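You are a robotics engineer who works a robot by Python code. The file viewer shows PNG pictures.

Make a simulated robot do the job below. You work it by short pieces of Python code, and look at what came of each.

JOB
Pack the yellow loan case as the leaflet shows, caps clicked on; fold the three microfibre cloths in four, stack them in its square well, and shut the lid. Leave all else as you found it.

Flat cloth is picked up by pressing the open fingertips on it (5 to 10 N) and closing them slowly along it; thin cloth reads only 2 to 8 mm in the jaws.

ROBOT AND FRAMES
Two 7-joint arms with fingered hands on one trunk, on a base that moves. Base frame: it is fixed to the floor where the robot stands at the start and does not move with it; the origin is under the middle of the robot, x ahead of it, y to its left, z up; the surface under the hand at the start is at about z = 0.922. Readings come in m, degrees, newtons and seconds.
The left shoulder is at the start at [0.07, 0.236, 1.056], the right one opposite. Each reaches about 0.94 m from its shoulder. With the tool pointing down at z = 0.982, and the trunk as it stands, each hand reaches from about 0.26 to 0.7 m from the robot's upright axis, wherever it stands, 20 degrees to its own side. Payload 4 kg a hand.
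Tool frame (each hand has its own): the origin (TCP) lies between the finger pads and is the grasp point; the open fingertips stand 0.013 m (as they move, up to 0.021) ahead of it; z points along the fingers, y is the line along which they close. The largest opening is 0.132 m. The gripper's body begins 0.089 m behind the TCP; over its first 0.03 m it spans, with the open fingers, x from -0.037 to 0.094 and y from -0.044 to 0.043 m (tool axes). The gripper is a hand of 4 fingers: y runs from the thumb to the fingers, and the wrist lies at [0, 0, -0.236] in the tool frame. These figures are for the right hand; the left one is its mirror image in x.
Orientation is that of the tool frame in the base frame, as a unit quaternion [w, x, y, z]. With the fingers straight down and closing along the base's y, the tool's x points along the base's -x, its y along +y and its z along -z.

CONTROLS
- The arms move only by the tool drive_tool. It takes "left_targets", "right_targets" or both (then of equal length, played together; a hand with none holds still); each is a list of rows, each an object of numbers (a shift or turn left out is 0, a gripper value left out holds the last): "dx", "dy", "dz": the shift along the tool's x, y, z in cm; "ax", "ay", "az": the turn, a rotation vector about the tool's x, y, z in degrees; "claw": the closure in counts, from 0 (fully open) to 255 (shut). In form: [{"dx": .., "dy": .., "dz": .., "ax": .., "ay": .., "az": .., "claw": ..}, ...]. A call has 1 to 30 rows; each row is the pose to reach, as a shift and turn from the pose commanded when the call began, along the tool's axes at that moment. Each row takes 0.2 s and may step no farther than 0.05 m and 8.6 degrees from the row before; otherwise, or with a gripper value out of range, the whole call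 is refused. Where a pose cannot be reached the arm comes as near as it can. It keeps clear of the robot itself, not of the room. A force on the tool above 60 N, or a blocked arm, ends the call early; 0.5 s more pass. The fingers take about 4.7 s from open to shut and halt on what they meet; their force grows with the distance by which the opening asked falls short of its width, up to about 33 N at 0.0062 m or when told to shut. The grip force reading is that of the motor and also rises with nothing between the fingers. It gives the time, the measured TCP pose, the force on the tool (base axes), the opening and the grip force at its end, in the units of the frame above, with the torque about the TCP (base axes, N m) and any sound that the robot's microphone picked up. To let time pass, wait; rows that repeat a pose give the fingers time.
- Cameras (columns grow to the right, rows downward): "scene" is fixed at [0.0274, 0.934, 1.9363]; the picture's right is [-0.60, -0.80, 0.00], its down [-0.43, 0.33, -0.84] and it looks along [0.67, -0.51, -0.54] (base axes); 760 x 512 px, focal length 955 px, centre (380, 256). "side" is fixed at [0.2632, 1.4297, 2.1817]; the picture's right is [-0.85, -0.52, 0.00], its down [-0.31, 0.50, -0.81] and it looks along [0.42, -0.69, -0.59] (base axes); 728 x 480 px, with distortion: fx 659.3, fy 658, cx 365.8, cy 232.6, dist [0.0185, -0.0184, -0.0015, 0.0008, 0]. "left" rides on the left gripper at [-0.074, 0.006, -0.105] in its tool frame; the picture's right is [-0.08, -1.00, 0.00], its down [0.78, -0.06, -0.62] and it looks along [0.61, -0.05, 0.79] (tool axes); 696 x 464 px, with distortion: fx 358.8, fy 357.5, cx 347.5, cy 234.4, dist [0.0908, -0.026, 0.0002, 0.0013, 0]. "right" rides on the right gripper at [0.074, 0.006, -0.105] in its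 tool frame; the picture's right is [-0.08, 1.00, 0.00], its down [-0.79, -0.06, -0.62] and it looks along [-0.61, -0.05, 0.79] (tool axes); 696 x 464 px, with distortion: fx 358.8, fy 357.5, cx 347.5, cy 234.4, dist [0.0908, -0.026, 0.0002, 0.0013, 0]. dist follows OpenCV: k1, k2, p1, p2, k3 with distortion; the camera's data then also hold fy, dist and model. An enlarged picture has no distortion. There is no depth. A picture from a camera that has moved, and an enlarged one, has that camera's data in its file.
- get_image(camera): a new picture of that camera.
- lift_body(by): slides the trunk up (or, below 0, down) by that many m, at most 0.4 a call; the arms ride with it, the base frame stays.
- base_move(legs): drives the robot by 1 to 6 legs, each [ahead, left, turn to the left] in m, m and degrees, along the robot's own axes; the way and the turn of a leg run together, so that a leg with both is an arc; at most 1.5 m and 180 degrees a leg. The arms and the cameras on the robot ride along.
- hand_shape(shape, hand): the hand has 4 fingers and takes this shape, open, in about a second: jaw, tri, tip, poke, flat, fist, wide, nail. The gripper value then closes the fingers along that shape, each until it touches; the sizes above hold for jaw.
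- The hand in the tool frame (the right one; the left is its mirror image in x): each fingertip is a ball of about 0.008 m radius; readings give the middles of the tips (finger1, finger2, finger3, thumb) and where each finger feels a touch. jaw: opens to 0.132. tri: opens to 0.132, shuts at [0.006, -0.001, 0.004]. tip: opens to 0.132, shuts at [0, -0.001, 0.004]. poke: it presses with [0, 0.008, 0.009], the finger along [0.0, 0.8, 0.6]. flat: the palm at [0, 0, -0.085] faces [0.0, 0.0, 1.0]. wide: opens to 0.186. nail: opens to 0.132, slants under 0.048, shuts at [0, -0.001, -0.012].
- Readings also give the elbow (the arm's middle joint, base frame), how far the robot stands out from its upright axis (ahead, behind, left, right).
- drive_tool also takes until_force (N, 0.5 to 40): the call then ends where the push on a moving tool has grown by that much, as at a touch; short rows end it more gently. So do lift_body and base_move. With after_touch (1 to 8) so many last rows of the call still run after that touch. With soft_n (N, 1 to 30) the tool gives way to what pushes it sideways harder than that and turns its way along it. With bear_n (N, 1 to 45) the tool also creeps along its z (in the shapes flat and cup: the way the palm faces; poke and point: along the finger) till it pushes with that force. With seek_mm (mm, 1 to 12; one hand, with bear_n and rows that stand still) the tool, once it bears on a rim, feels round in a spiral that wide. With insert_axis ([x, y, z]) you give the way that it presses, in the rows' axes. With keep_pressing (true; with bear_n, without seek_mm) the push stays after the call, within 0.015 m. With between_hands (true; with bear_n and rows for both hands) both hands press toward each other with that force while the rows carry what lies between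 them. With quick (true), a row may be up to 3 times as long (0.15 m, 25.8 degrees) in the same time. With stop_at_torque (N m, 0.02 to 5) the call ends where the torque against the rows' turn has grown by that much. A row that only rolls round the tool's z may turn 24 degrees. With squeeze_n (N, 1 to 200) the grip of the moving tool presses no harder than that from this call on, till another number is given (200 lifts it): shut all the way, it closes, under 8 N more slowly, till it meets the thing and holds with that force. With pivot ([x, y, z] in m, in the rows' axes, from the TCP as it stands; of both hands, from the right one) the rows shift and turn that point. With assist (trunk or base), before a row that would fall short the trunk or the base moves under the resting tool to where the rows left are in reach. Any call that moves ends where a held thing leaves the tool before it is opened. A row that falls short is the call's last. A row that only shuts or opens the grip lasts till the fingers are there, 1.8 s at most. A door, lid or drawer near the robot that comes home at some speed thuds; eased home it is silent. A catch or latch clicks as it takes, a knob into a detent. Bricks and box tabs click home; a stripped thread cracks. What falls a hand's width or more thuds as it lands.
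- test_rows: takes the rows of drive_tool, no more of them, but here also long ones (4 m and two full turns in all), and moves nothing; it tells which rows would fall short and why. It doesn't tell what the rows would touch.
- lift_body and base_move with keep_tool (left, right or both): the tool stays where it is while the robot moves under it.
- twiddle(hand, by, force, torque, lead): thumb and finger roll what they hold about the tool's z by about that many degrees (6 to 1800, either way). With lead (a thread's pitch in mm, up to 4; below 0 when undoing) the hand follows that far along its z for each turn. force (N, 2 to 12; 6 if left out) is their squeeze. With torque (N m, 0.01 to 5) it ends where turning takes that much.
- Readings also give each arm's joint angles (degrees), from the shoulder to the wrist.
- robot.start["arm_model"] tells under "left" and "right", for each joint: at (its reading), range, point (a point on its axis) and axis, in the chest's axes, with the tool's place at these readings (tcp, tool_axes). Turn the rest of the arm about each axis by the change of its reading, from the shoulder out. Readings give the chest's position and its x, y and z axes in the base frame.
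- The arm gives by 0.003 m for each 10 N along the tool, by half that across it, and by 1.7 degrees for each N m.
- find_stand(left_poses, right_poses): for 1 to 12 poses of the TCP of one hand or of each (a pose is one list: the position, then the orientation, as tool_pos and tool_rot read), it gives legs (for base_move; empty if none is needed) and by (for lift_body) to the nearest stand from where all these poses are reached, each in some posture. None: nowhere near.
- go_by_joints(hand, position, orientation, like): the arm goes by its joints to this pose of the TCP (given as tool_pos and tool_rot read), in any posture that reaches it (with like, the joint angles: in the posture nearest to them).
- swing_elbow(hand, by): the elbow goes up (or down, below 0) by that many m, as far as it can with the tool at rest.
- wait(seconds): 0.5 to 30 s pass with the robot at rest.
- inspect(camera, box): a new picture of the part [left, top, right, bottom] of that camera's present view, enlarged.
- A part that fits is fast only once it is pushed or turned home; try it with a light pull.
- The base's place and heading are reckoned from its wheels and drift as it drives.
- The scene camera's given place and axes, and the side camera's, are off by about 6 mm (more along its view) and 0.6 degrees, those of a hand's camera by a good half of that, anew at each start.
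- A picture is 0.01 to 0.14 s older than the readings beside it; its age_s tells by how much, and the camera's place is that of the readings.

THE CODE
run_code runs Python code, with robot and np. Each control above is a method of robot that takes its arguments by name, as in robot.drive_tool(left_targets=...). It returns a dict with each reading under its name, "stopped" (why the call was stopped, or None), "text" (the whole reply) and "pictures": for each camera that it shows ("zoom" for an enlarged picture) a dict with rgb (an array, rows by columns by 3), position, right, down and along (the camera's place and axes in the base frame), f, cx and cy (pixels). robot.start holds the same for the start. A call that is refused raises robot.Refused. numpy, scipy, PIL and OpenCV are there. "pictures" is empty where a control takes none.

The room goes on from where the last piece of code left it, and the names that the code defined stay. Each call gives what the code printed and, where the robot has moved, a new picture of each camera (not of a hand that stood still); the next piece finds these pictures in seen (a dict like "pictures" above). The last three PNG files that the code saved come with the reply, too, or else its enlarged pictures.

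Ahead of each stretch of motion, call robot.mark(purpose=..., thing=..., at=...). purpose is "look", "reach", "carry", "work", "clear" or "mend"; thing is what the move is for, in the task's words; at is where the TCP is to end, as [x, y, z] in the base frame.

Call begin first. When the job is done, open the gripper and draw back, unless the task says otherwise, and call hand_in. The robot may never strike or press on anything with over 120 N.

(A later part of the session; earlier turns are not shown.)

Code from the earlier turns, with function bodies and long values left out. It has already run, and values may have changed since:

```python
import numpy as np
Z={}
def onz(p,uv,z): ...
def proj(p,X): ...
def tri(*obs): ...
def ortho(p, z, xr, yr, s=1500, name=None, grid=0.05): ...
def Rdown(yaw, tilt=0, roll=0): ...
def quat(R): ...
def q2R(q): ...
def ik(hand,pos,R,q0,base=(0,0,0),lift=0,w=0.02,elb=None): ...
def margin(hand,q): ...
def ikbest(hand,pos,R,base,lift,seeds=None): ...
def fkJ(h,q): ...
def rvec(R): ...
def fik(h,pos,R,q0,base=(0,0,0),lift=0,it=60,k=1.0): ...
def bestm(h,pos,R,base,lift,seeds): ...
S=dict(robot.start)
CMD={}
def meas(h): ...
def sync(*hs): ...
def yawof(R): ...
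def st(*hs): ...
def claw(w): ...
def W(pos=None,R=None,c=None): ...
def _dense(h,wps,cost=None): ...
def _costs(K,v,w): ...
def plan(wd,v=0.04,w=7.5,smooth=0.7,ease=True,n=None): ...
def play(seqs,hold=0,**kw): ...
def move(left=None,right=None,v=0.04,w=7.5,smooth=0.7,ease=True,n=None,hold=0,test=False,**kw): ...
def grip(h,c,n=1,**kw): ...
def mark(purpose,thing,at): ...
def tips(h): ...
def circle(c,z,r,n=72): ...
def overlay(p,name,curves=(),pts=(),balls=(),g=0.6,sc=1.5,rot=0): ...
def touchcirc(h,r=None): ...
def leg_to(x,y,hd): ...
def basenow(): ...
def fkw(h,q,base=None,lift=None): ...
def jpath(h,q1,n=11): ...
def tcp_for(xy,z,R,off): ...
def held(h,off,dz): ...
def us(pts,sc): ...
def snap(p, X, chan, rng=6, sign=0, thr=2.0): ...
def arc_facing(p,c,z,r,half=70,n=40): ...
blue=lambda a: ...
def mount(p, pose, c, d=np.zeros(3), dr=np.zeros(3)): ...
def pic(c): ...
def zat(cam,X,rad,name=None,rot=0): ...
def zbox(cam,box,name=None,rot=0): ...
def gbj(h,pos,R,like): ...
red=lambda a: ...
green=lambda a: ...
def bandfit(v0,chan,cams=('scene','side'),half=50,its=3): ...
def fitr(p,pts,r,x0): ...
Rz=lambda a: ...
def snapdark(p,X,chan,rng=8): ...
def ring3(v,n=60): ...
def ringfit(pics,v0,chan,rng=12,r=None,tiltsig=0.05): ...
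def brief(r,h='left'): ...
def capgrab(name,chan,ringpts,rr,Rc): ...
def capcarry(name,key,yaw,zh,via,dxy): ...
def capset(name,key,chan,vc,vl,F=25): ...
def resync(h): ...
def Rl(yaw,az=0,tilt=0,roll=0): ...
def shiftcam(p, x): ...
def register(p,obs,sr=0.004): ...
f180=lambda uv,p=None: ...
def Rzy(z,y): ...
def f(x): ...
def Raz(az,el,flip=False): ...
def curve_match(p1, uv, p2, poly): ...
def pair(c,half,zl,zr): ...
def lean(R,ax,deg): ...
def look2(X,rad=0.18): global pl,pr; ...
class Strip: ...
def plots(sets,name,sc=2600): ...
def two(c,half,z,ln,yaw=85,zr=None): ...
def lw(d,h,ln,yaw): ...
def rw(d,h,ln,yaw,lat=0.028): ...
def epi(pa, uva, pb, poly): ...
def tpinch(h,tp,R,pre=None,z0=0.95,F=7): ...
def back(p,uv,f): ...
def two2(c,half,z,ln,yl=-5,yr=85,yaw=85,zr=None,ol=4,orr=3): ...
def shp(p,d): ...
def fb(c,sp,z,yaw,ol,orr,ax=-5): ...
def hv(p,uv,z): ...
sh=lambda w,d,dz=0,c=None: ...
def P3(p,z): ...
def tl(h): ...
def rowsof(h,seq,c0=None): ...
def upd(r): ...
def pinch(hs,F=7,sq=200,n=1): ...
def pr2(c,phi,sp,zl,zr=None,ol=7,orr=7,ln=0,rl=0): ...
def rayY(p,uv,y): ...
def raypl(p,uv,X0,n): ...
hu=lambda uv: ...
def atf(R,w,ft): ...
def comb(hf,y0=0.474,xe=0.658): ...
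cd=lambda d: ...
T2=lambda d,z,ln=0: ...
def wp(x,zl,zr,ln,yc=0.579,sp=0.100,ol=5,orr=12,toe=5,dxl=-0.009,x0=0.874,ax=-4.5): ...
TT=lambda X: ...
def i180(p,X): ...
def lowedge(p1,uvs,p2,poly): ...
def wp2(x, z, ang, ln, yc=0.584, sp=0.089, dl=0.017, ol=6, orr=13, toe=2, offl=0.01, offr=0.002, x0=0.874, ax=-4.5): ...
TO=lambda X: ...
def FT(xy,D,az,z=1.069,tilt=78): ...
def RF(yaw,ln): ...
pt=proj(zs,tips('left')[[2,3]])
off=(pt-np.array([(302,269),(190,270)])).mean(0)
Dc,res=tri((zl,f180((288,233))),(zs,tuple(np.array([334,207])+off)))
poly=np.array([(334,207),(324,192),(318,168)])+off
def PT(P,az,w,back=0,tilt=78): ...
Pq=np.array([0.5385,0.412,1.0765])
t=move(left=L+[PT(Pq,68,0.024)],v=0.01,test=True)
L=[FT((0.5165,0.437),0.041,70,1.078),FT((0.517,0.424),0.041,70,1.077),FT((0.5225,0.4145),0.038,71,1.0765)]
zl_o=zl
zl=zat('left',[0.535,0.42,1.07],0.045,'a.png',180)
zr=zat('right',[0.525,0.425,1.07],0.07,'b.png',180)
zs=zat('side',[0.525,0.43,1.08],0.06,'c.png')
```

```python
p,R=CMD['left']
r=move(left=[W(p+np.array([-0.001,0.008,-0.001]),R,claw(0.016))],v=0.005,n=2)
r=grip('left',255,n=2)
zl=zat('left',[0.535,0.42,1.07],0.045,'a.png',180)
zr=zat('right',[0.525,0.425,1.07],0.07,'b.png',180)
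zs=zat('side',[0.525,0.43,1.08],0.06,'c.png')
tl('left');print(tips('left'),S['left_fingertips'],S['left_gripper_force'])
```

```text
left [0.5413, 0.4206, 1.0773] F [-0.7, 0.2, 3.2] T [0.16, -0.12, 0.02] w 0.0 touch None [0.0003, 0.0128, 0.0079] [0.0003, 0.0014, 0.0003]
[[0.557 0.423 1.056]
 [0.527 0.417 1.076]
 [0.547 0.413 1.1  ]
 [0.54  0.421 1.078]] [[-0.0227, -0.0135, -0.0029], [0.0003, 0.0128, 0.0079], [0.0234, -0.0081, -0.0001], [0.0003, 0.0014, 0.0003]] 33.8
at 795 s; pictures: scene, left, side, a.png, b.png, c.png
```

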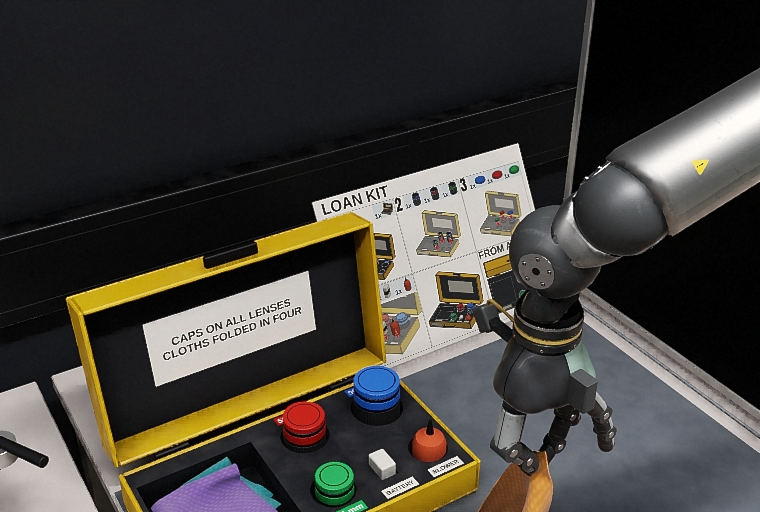

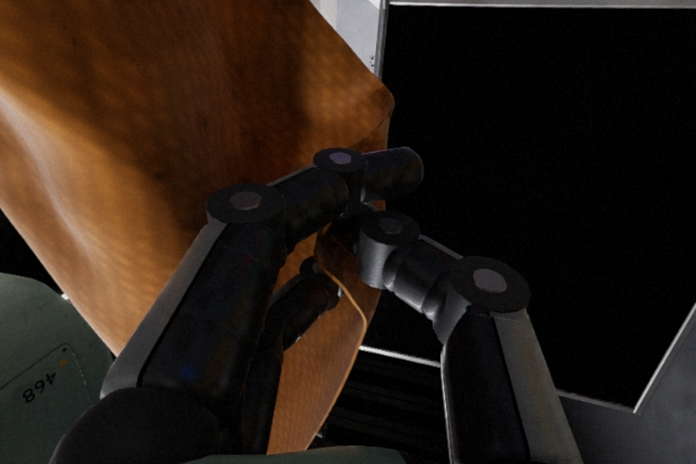

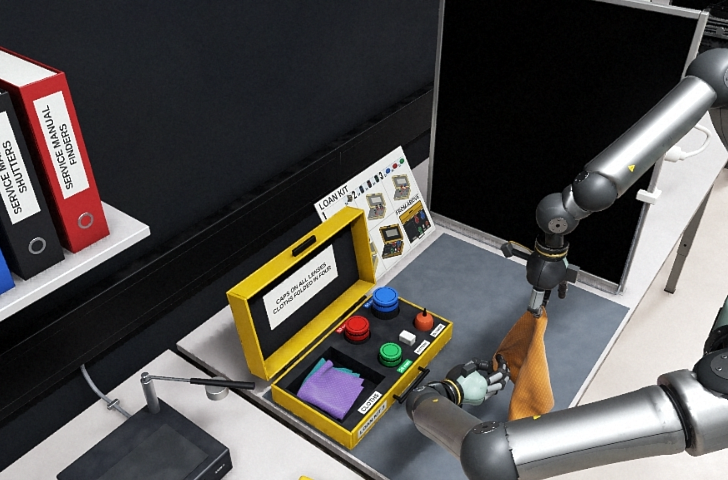

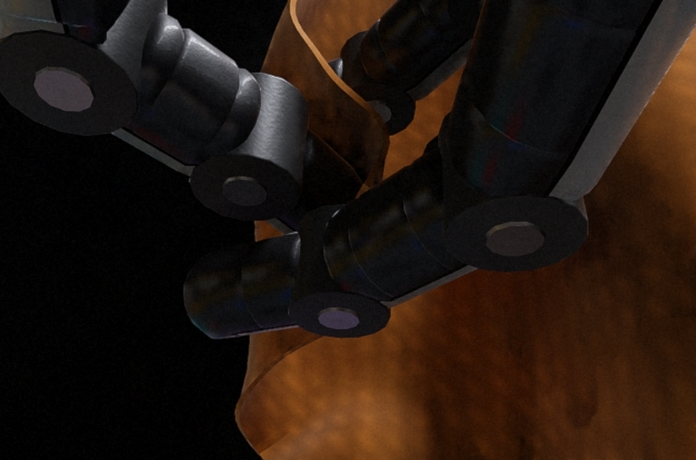

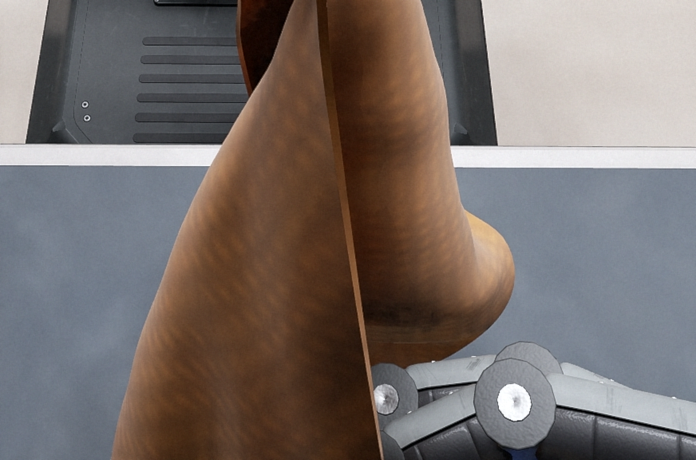

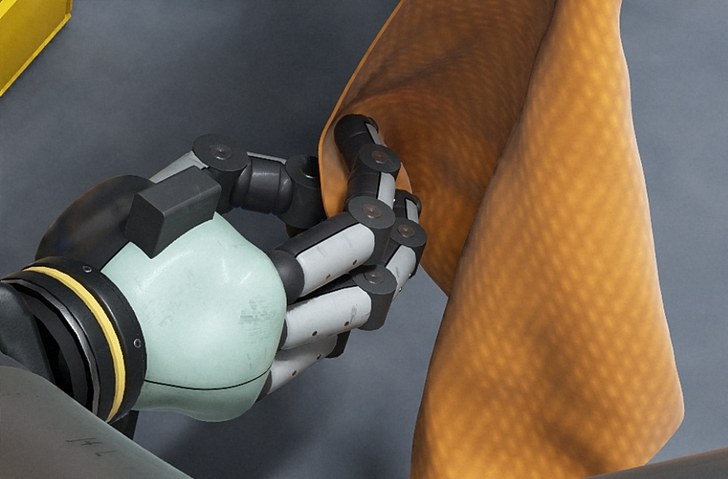

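```python
gg=np.array([0.087,0.996,0])
def twoF(c,half,z,ln,yawr,lnr=None,yaw=85,dxl=0.006,dxr=-0.004):
    wl,wr=two(c,half,z,ln,yaw)
    return W(wl[0]+[dxl,0,0],wl[1]),W(wr[0]+[dxr,0,0],RF(yawr,ln if lnr is None else lnr))
mark('work','orange microfibre cloth',[0.42,0.478,1.19])
wl,wr=twoF((0.42,0.478),0.097,1.19,14,255,10)
L=[W([0.522,0.475,1.102],Rl(78,-102,64)),W([0.488,0.535,1.142],Rl(84,-96,42)),W([0.453,0.568,1.178],lean(Rl(85,-92,18),gg,7)),wl]
Rr=[W([0.47,0.408,1.266],Rl(200,80,0)),W([0.452,0.392,1.243],Rl(225,80,2)),W([0.428,0.382,1.208],RF(245,5)),wr]
t=move(left=L,right=Rr,v=0.018,w=6.5,test=True)
if 'every row' in t['text']:
    r=move(left=L,right=Rr,v=0.018,w=6.5)
    look2([0.43,0.478,1.08],0.19)
    tl('left');tl('right');print(S['right_joint angles'])
```

```text
16 rows: every row is in reach
left fingertips at the last pose, as now bent (base frame): [[0.45, 0.596, 1.188], [0.419, 0.575, 1.185], [0.44, 0.551, 1.19], [0.434, 0.574, 1.19]]
right fingertips at the last pose, as now bent (base frame): [[0.486, 0.384, 1.174], [0.418, 0.379, 1.182], [0.474, 0.34, 1.173], [0.404, 0.382, 1.19]]
left [0.4332, 0.5747, 1.1905] F [-0.6, -2.6, 1.1] T [0.08, -0.08, -0.05] w 0.0 touch None [-0.0006, 0.0172, 0.0101] [-0.0006, 0.0042, 0.0002]
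right [0.4066, 0.3833, 1.1911] F [0.6, 2.7, -0.1] T [-0.06, 0.02, 0.04] w 0.0 touch None [-0.0004, 0.0125, 0.0072] [-0.0003, -0.0032, 0.0014]
[136.2, 1.5, -133.2, 119.8, -26.8, 31.2, -145.6]
at 798 s; pictures: scene, right, left, side, s2.png, l.png, r.png
```

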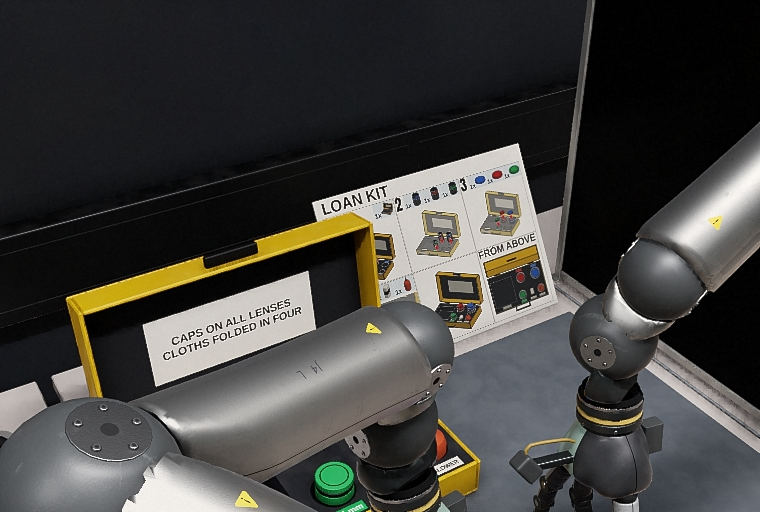

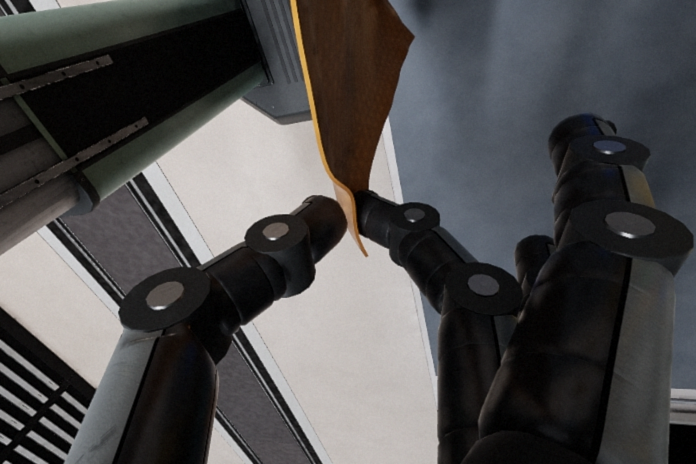

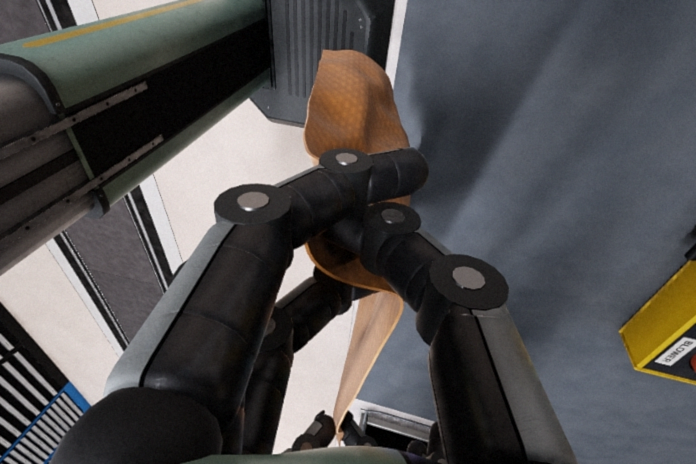

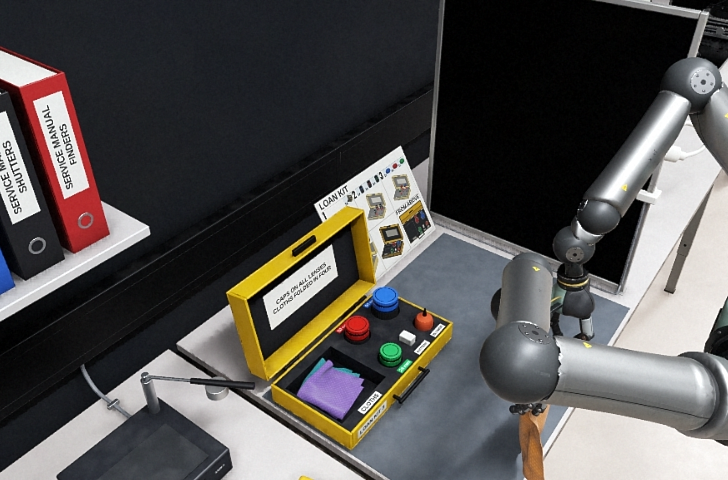

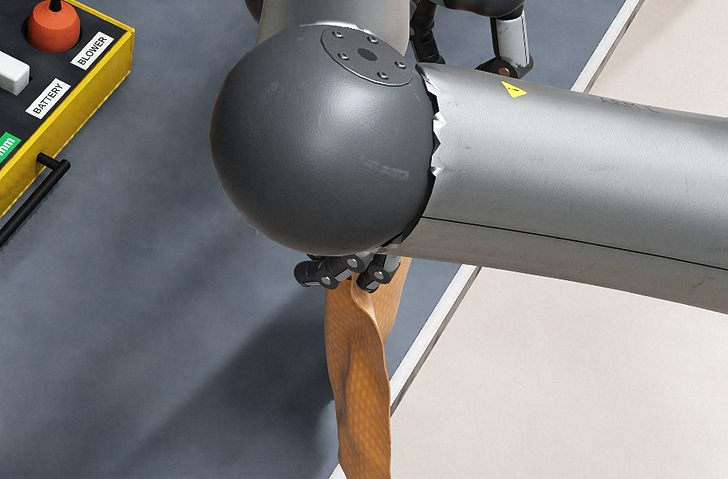

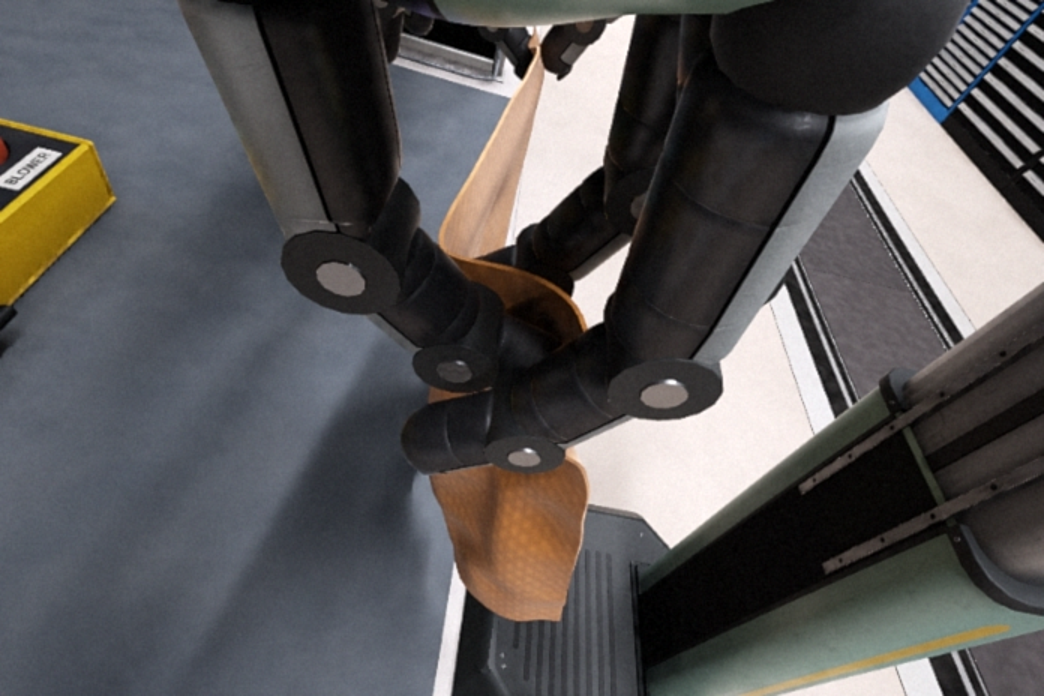

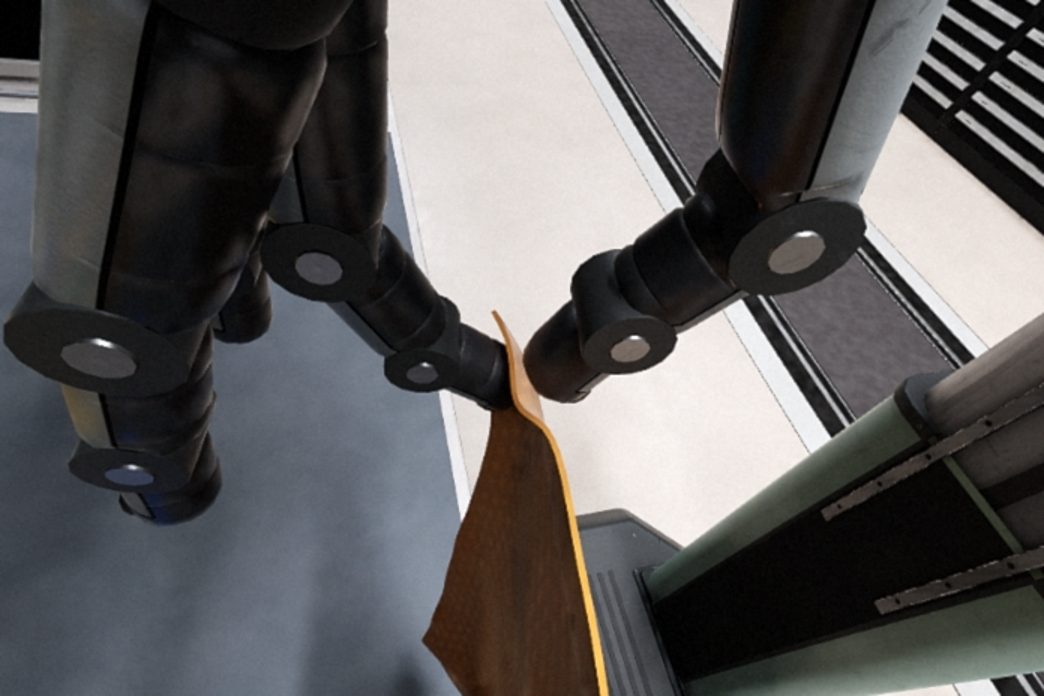

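```python
p,R=CMD['left']
r=move(left=[W(p+np.array([-0.002,-0.003,0]),R)],v=0.005,n=1,hold=3,squeeze_n=10)
tl('left');tl('right');print(S['left_fingertips'],S['left_gripper_force'])
look2([0.43,0.50,1.05],0.19)
```

```text
left [0.4318, 0.572, 1.1902] F [-0.1, -0.4, 0.7] T [0.08, -0.05, -0.01] w 0.0 touch None [0.0003, 0.0172, 0.011] [-0.0003, 0.0056, 0.0003]
right [0.407, 0.3817, 1.1913] F [0.1, 0.6, -0.4] T [-0.09, 0.03, 0.04] w 0.0 touch None [-0.0004, 0.0125, 0.0072] [-0.0003, -0.0032, 0.0014]
[[-0.0228, -0.0062, 0.0036], [0.0003, 0.0172, 0.011], [0.0223, -0.0064, 0.0019], [-0.0003, 0.0056, 0.0003]] 10.3
at 801 s; pictures: scene, side, s2.png, l.png, r.png
```

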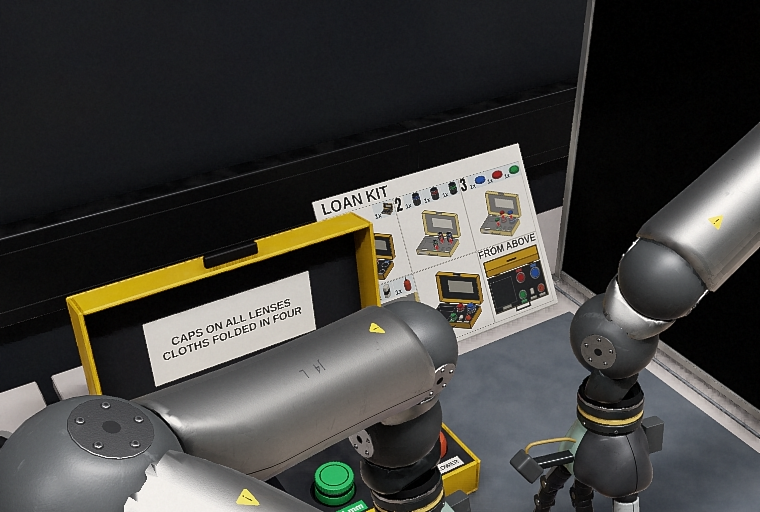

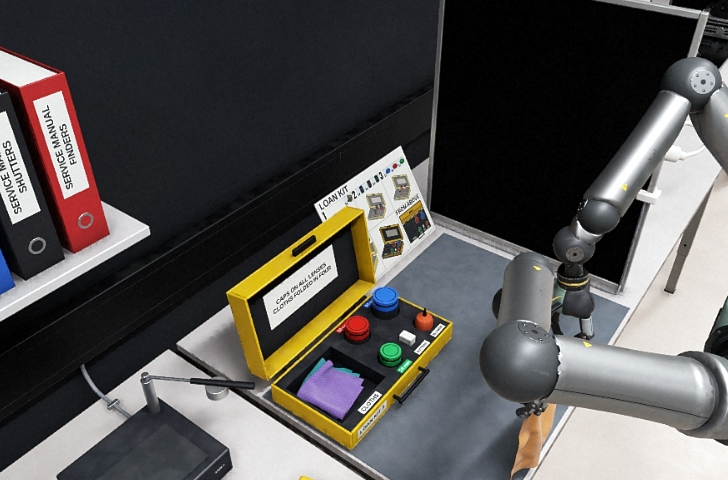

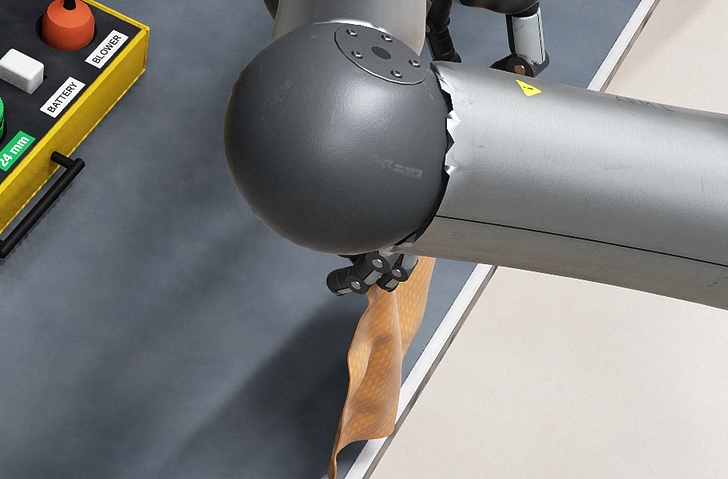

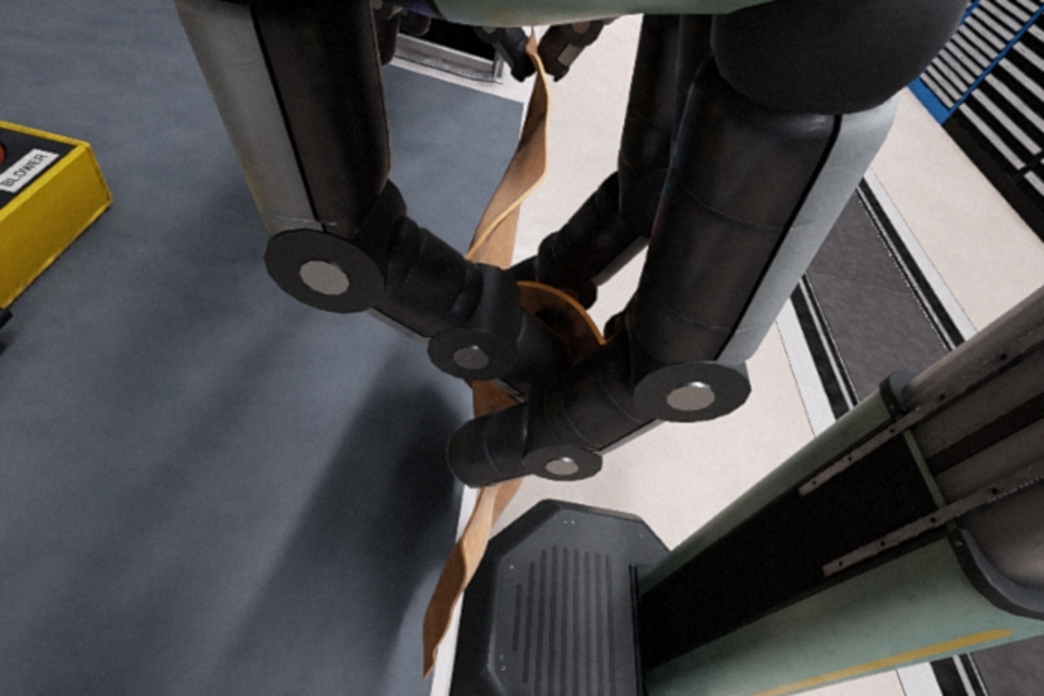

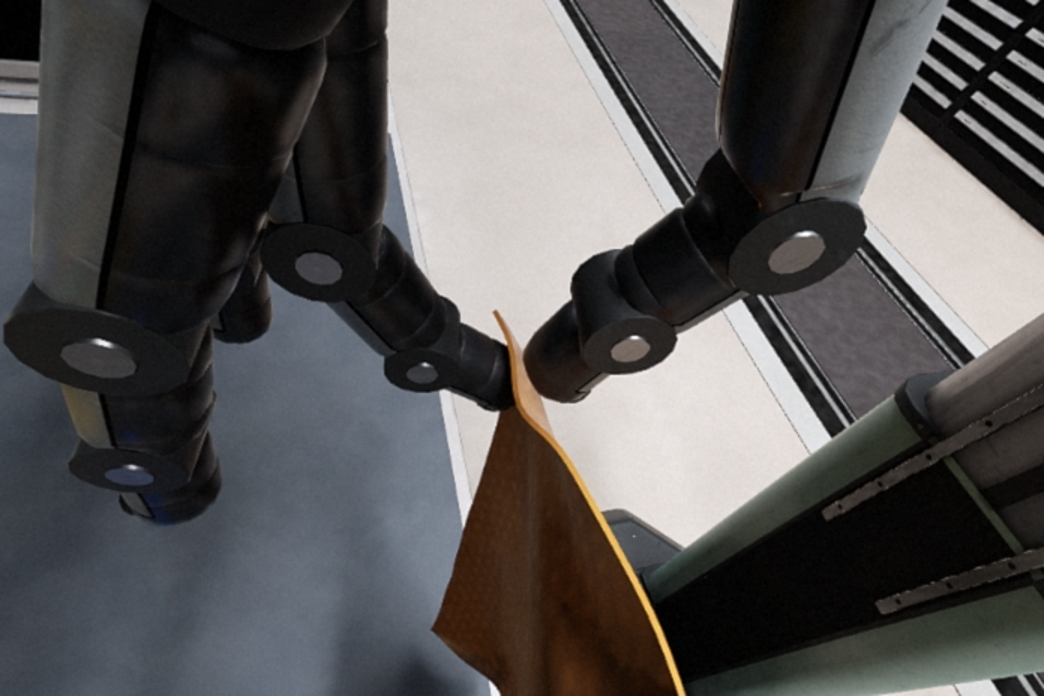

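```python
hf=0.0965
yy=lambda x:0.474-(x-0.362)*0.0775
def tF(c,z,ln,yawr,lnr,yawl=74,dzr=0,dxl=0.003):
    wl,wr=twoF(c,hf,z,ln,yawr,lnr,dxl=dxl)
    return W(wl[0],lean(Rl(yawl,-90,4),gg,ln)),W(wr[0]+[0,0,dzr],wr[1])
path=[tF((0.37,0.477),1.16,18,255,14,80),tF((0.362,0.474),1.10,16,255,12,76),tF((0.452,yy(0.452)),1.035,6,255,0),tF((0.568,yy(0.568)),0.987,0,250,-13,dzr=0.002),tF((0.655,yy(0.655)),0.966,0,244,-23,dzr=0.004)]
L=[p[0] for p in path];Rr=[p[1] for p in path]
t=move(left=L,right=Rr,v=0.018,test=True)
```

```text
27 rows: every row is in reach
left fingertips at the last pose, as now bent (base frame): [[0.678, 0.567, 0.963], [0.652, 0.551, 0.956], [0.665, 0.523, 0.966], [0.663, 0.548, 0.968]]
right fingertips at the last pose, as now bent (base frame): [[0.717, 0.343, 0.999], [0.654, 0.351, 0.969], [0.699, 0.302, 0.99], [0.64, 0.357, 0.968]]
at 803 s; pictures: scene, side
```

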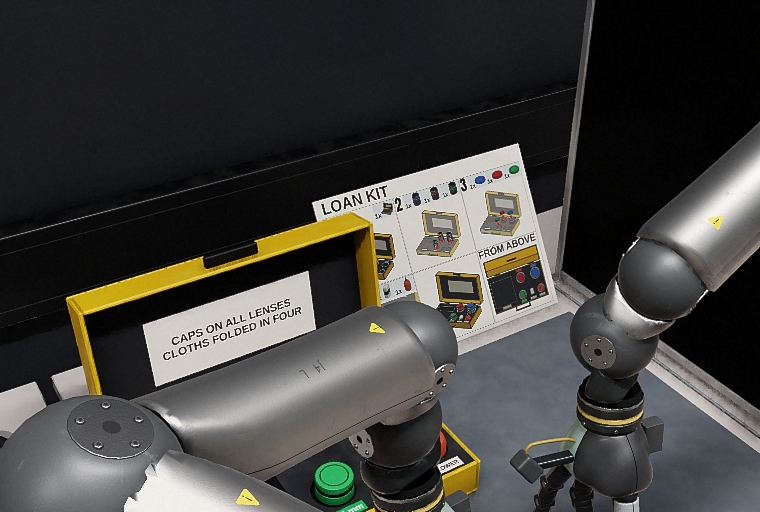

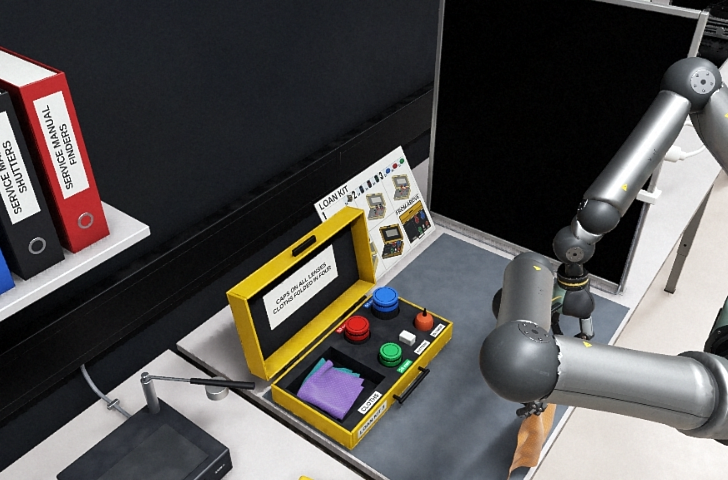

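```python
mark('work','orange microfibre cloth',path[-1][1][0])
r=move(left=L,right=Rr,v=0.018)
look2([0.55,0.48,0.93],0.19)
ortho(Z['s2'],0.925,(0.38,0.72),(0.28,0.64),2000,'s2.png')
tl('left');tl('right');print(S['left_fingertips'])
```

```text
left [0.6669, 0.5464, 0.967] F [-0.5, -0.2, 1.0] T [0.04, -0.08, 0.02] w 0.0 touch None [-0.0001, 0.0163, 0.0111] [0.0, 0.0035, -0.0007]
right [0.6414, 0.3559, 0.9704] F [-0.2, 0.3, -0.2] T [-0.03, -0.03, -0.02] w 0.0 touch None [-0.0003, 0.013, 0.0072] [-0.0003, -0.0017, 0.0013]
[[-0.0231, -0.0045, 0.0033], [-0.0001, 0.0163, 0.0111], [0.0232, -0.0045, 0.0026], [0.0, 0.0035, -0.0007]]
at 809 s; pictures: scene, right, left, side, l.png, r.png, s2.png
```

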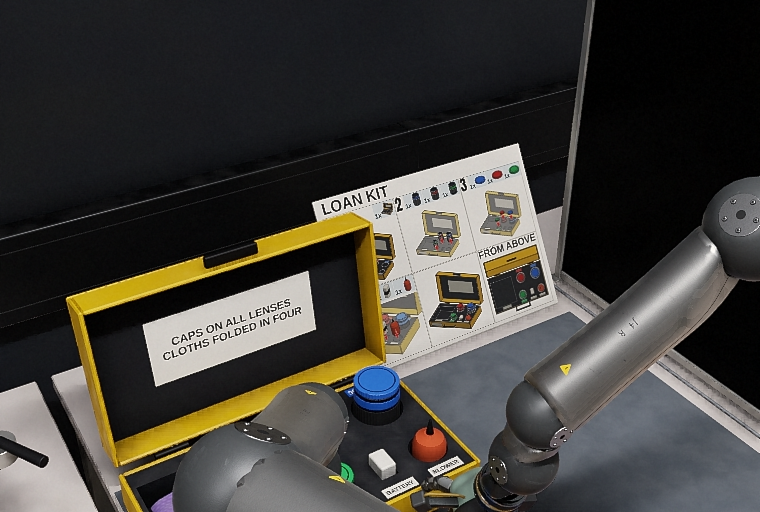

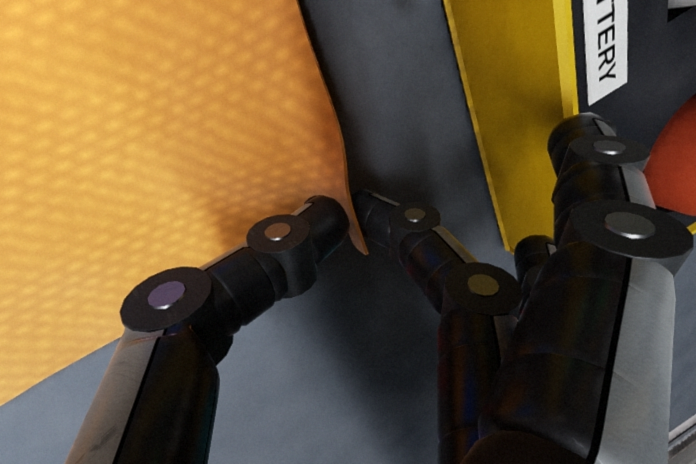

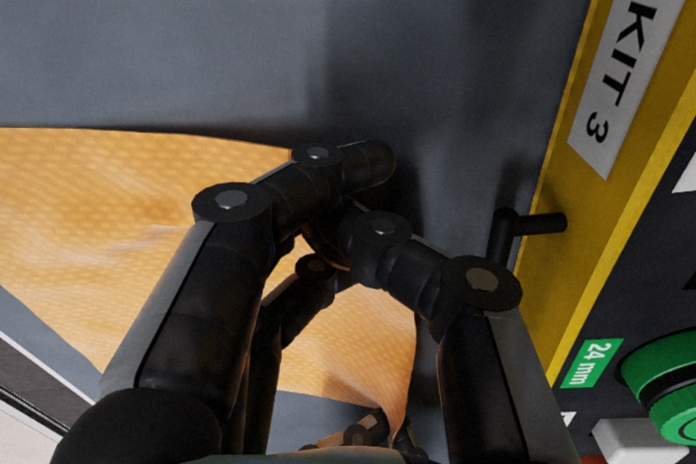

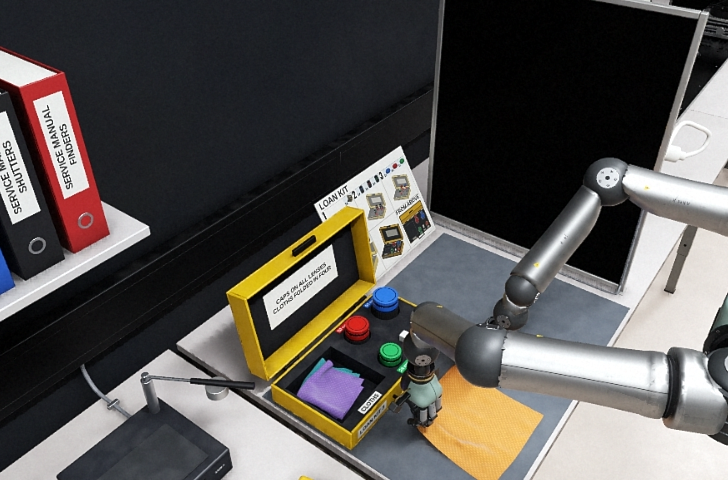

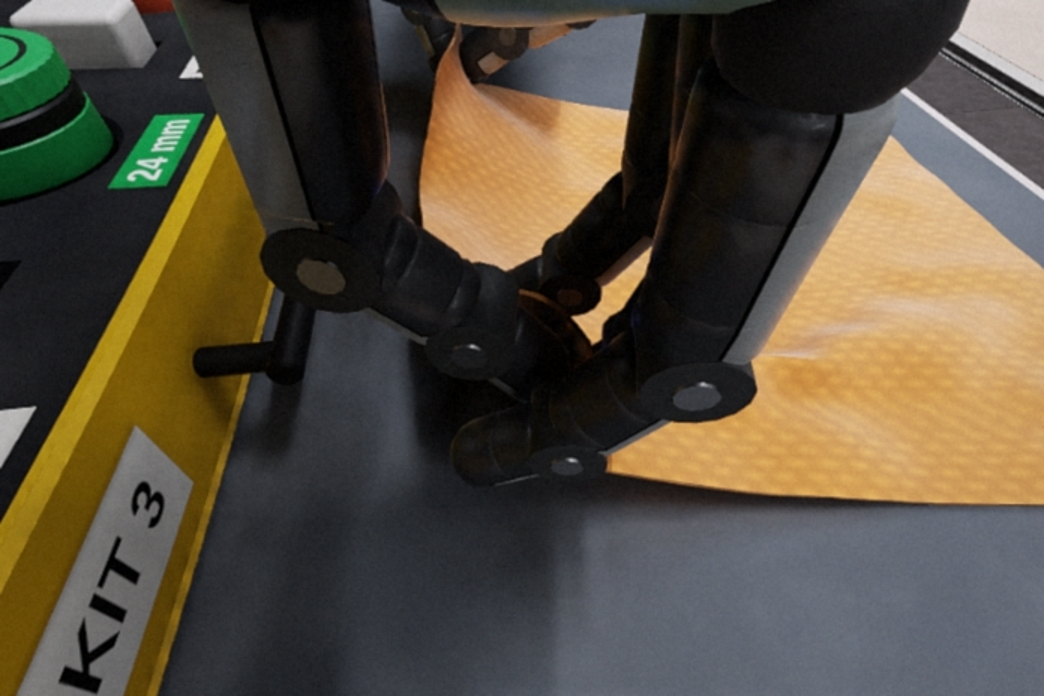

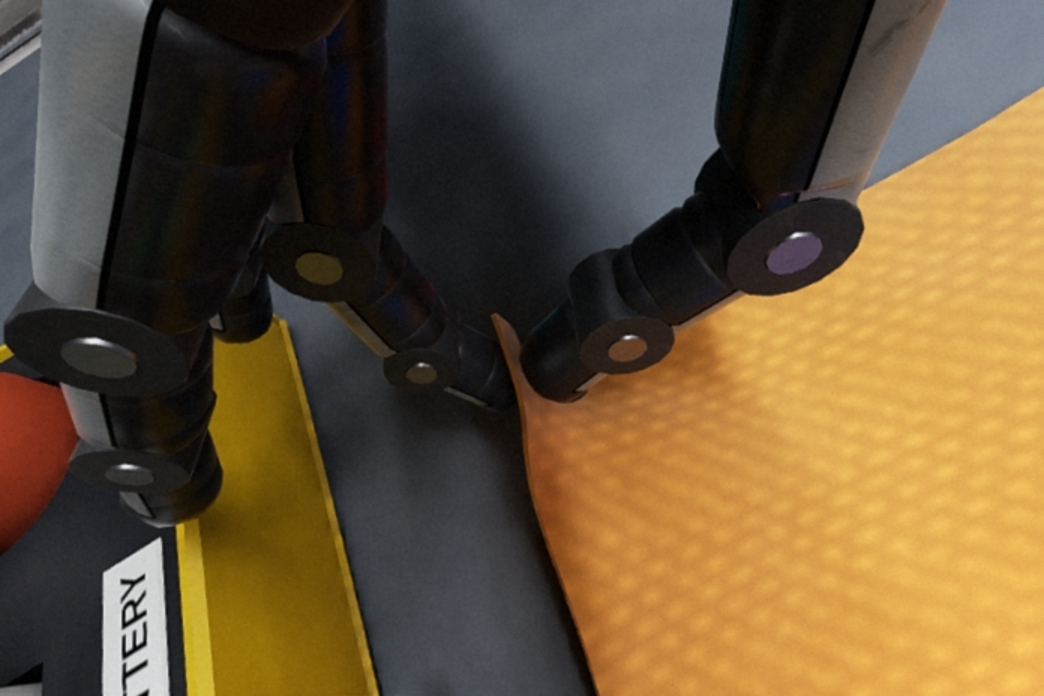

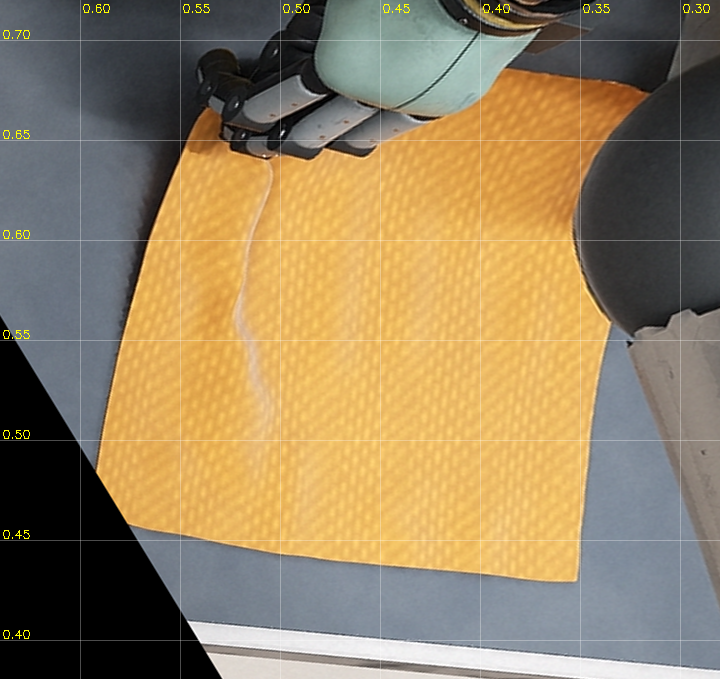

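```python
f2=np.array([0.990,-0.139]);g2=np.array([0.139,0.990])
pR_=np.array([0.429,0.360])+0.015*g2;pL_=pR_+0.1945*g2+0.006*f2
def FO(d,z,yr,lnr,yl=72):
    RL_=Rl(yl,-90,4);RR_=RF(yr,lnr)
    return W(P3(pL_+f2*d,z)-RL_@np.array([0,0.010,0]),RL_),W(P3(pR_+f2*d,z)-RR_@np.array([0,0.0055,0]),RR_)
pl_now=meas('left')[0]+meas('left')[1]@np.array([0,0.010,0]);pr_now=meas('right')[0]+meas('right')[1]@np.array([0,0.0055,0])
print(pl_now,pr_now,(pl_now[:2]-pL_)@f2,(pl_now[:2]-pL_)@g2,(pr_now[:2]-pR_)@f2,(pr_now[:2]-pR_)@g2,np.linalg.norm(pl_now-pr_now))
path=[FO(0.188,0.977,245,-21),FO(0.148,0.983,247,-17),FO(0.09,0.977,250,-11),FO(0.04,0.964,253,-6),FO(0.006,0.953,254,-4)]
L=[p[0] for p in path];Rr=[p[1] for p in path]
for p in path:print(p[0][0],p[1][0])
t=move(left=L,right=Rr,v=0.012,test=True)
```

```text
[0.657 0.549 0.967] [0.646 0.354 0.972] 0.19371308233808895 0.00958889672261077 0.21569935686151917 0.00877456835232561 0.19599058487640403
[0.66  0.537 0.977] [0.613 0.351 0.975]
[0.62  0.543 0.983] [0.573 0.356 0.982]
[0.563 0.551 0.977] [0.515 0.364 0.976]
[0.513 0.558 0.964] [0.465 0.371 0.963]
[0.48  0.563 0.953] [0.432 0.376 0.953]
20 rows: every row is in reach
left fingertips at the last pose, as now bent (base frame): [[0.492, 0.582, 0.949], [0.465, 0.566, 0.942], [0.478, 0.538, 0.952], [0.476, 0.563, 0.954]]
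right fingertips at the last pose, as now bent (base frame): [[0.512, 0.377, 0.956], [0.444, 0.373, 0.948], [0.5, 0.333, 0.953], [0.429, 0.376, 0.953]]
at 809 s; pictures: scene, side
```

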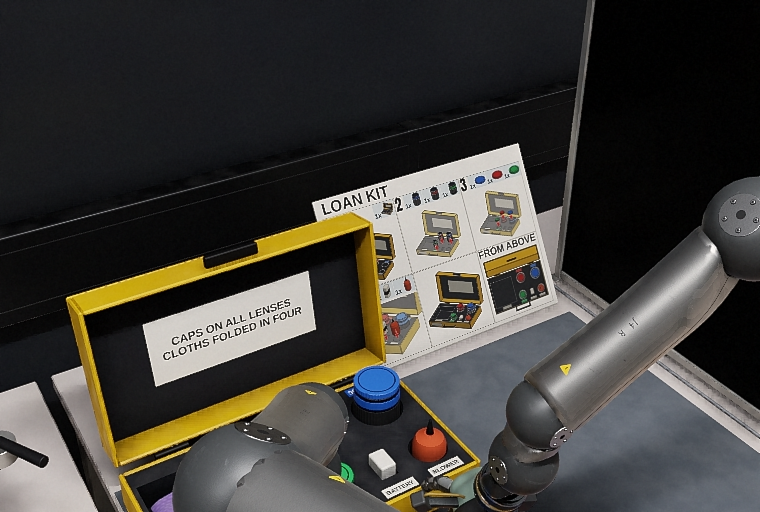

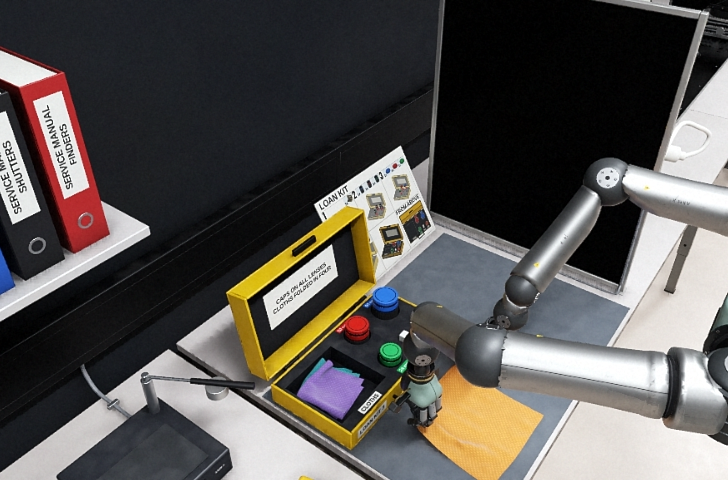

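```python
def FO2(d,z,yr,lnr,lat,dl=0):
    a,b=FO(d,z,yr,lnr)
    return W(a[0]+np.r_[g2*lat+f2*dl,0.001],a[1]),W(b[0]+np.r_[g2*lat,0],b[1])
path=[FO2(0.192,0.979,245,-21,0.009,-0.014),FO2(0.148,0.983,247,-17,0.008,-0.007),FO2(0.09,0.977,250,-11,0.007,-0.002),FO2(0.04,0.964,253,-6,0.006),FO2(0.010,0.954,254,-4,0.005)]
L=[p[0] for p in path];Rr=[p[1] for p in path]
mark('work','orange microfibre cloth',path[-1][1][0])
r=move(left=L,right=Rr,v=0.012)
look2([0.50,0.48,0.93],0.19)
tl('left');tl('right')
```

```text
left [0.4846, 0.5666, 0.9551] F [-0.2, -0.6, 1.0] T [0.11, -0.04, 0.01] w 0.0 touch None [-0.0001, 0.0163, 0.0111] [0.0, 0.0035, -0.0007]
right [0.4346, 0.3802, 0.9545] F [0.3, 0.3, -0.2] T [-0.05, 0.04, 0.01] w 0.0 touch None [-0.0003, 0.013, 0.0072] [-0.0003, -0.0017, 0.0013]
at 813 s; pictures: scene, right, left, side, s2.png, l.png, r.png
```

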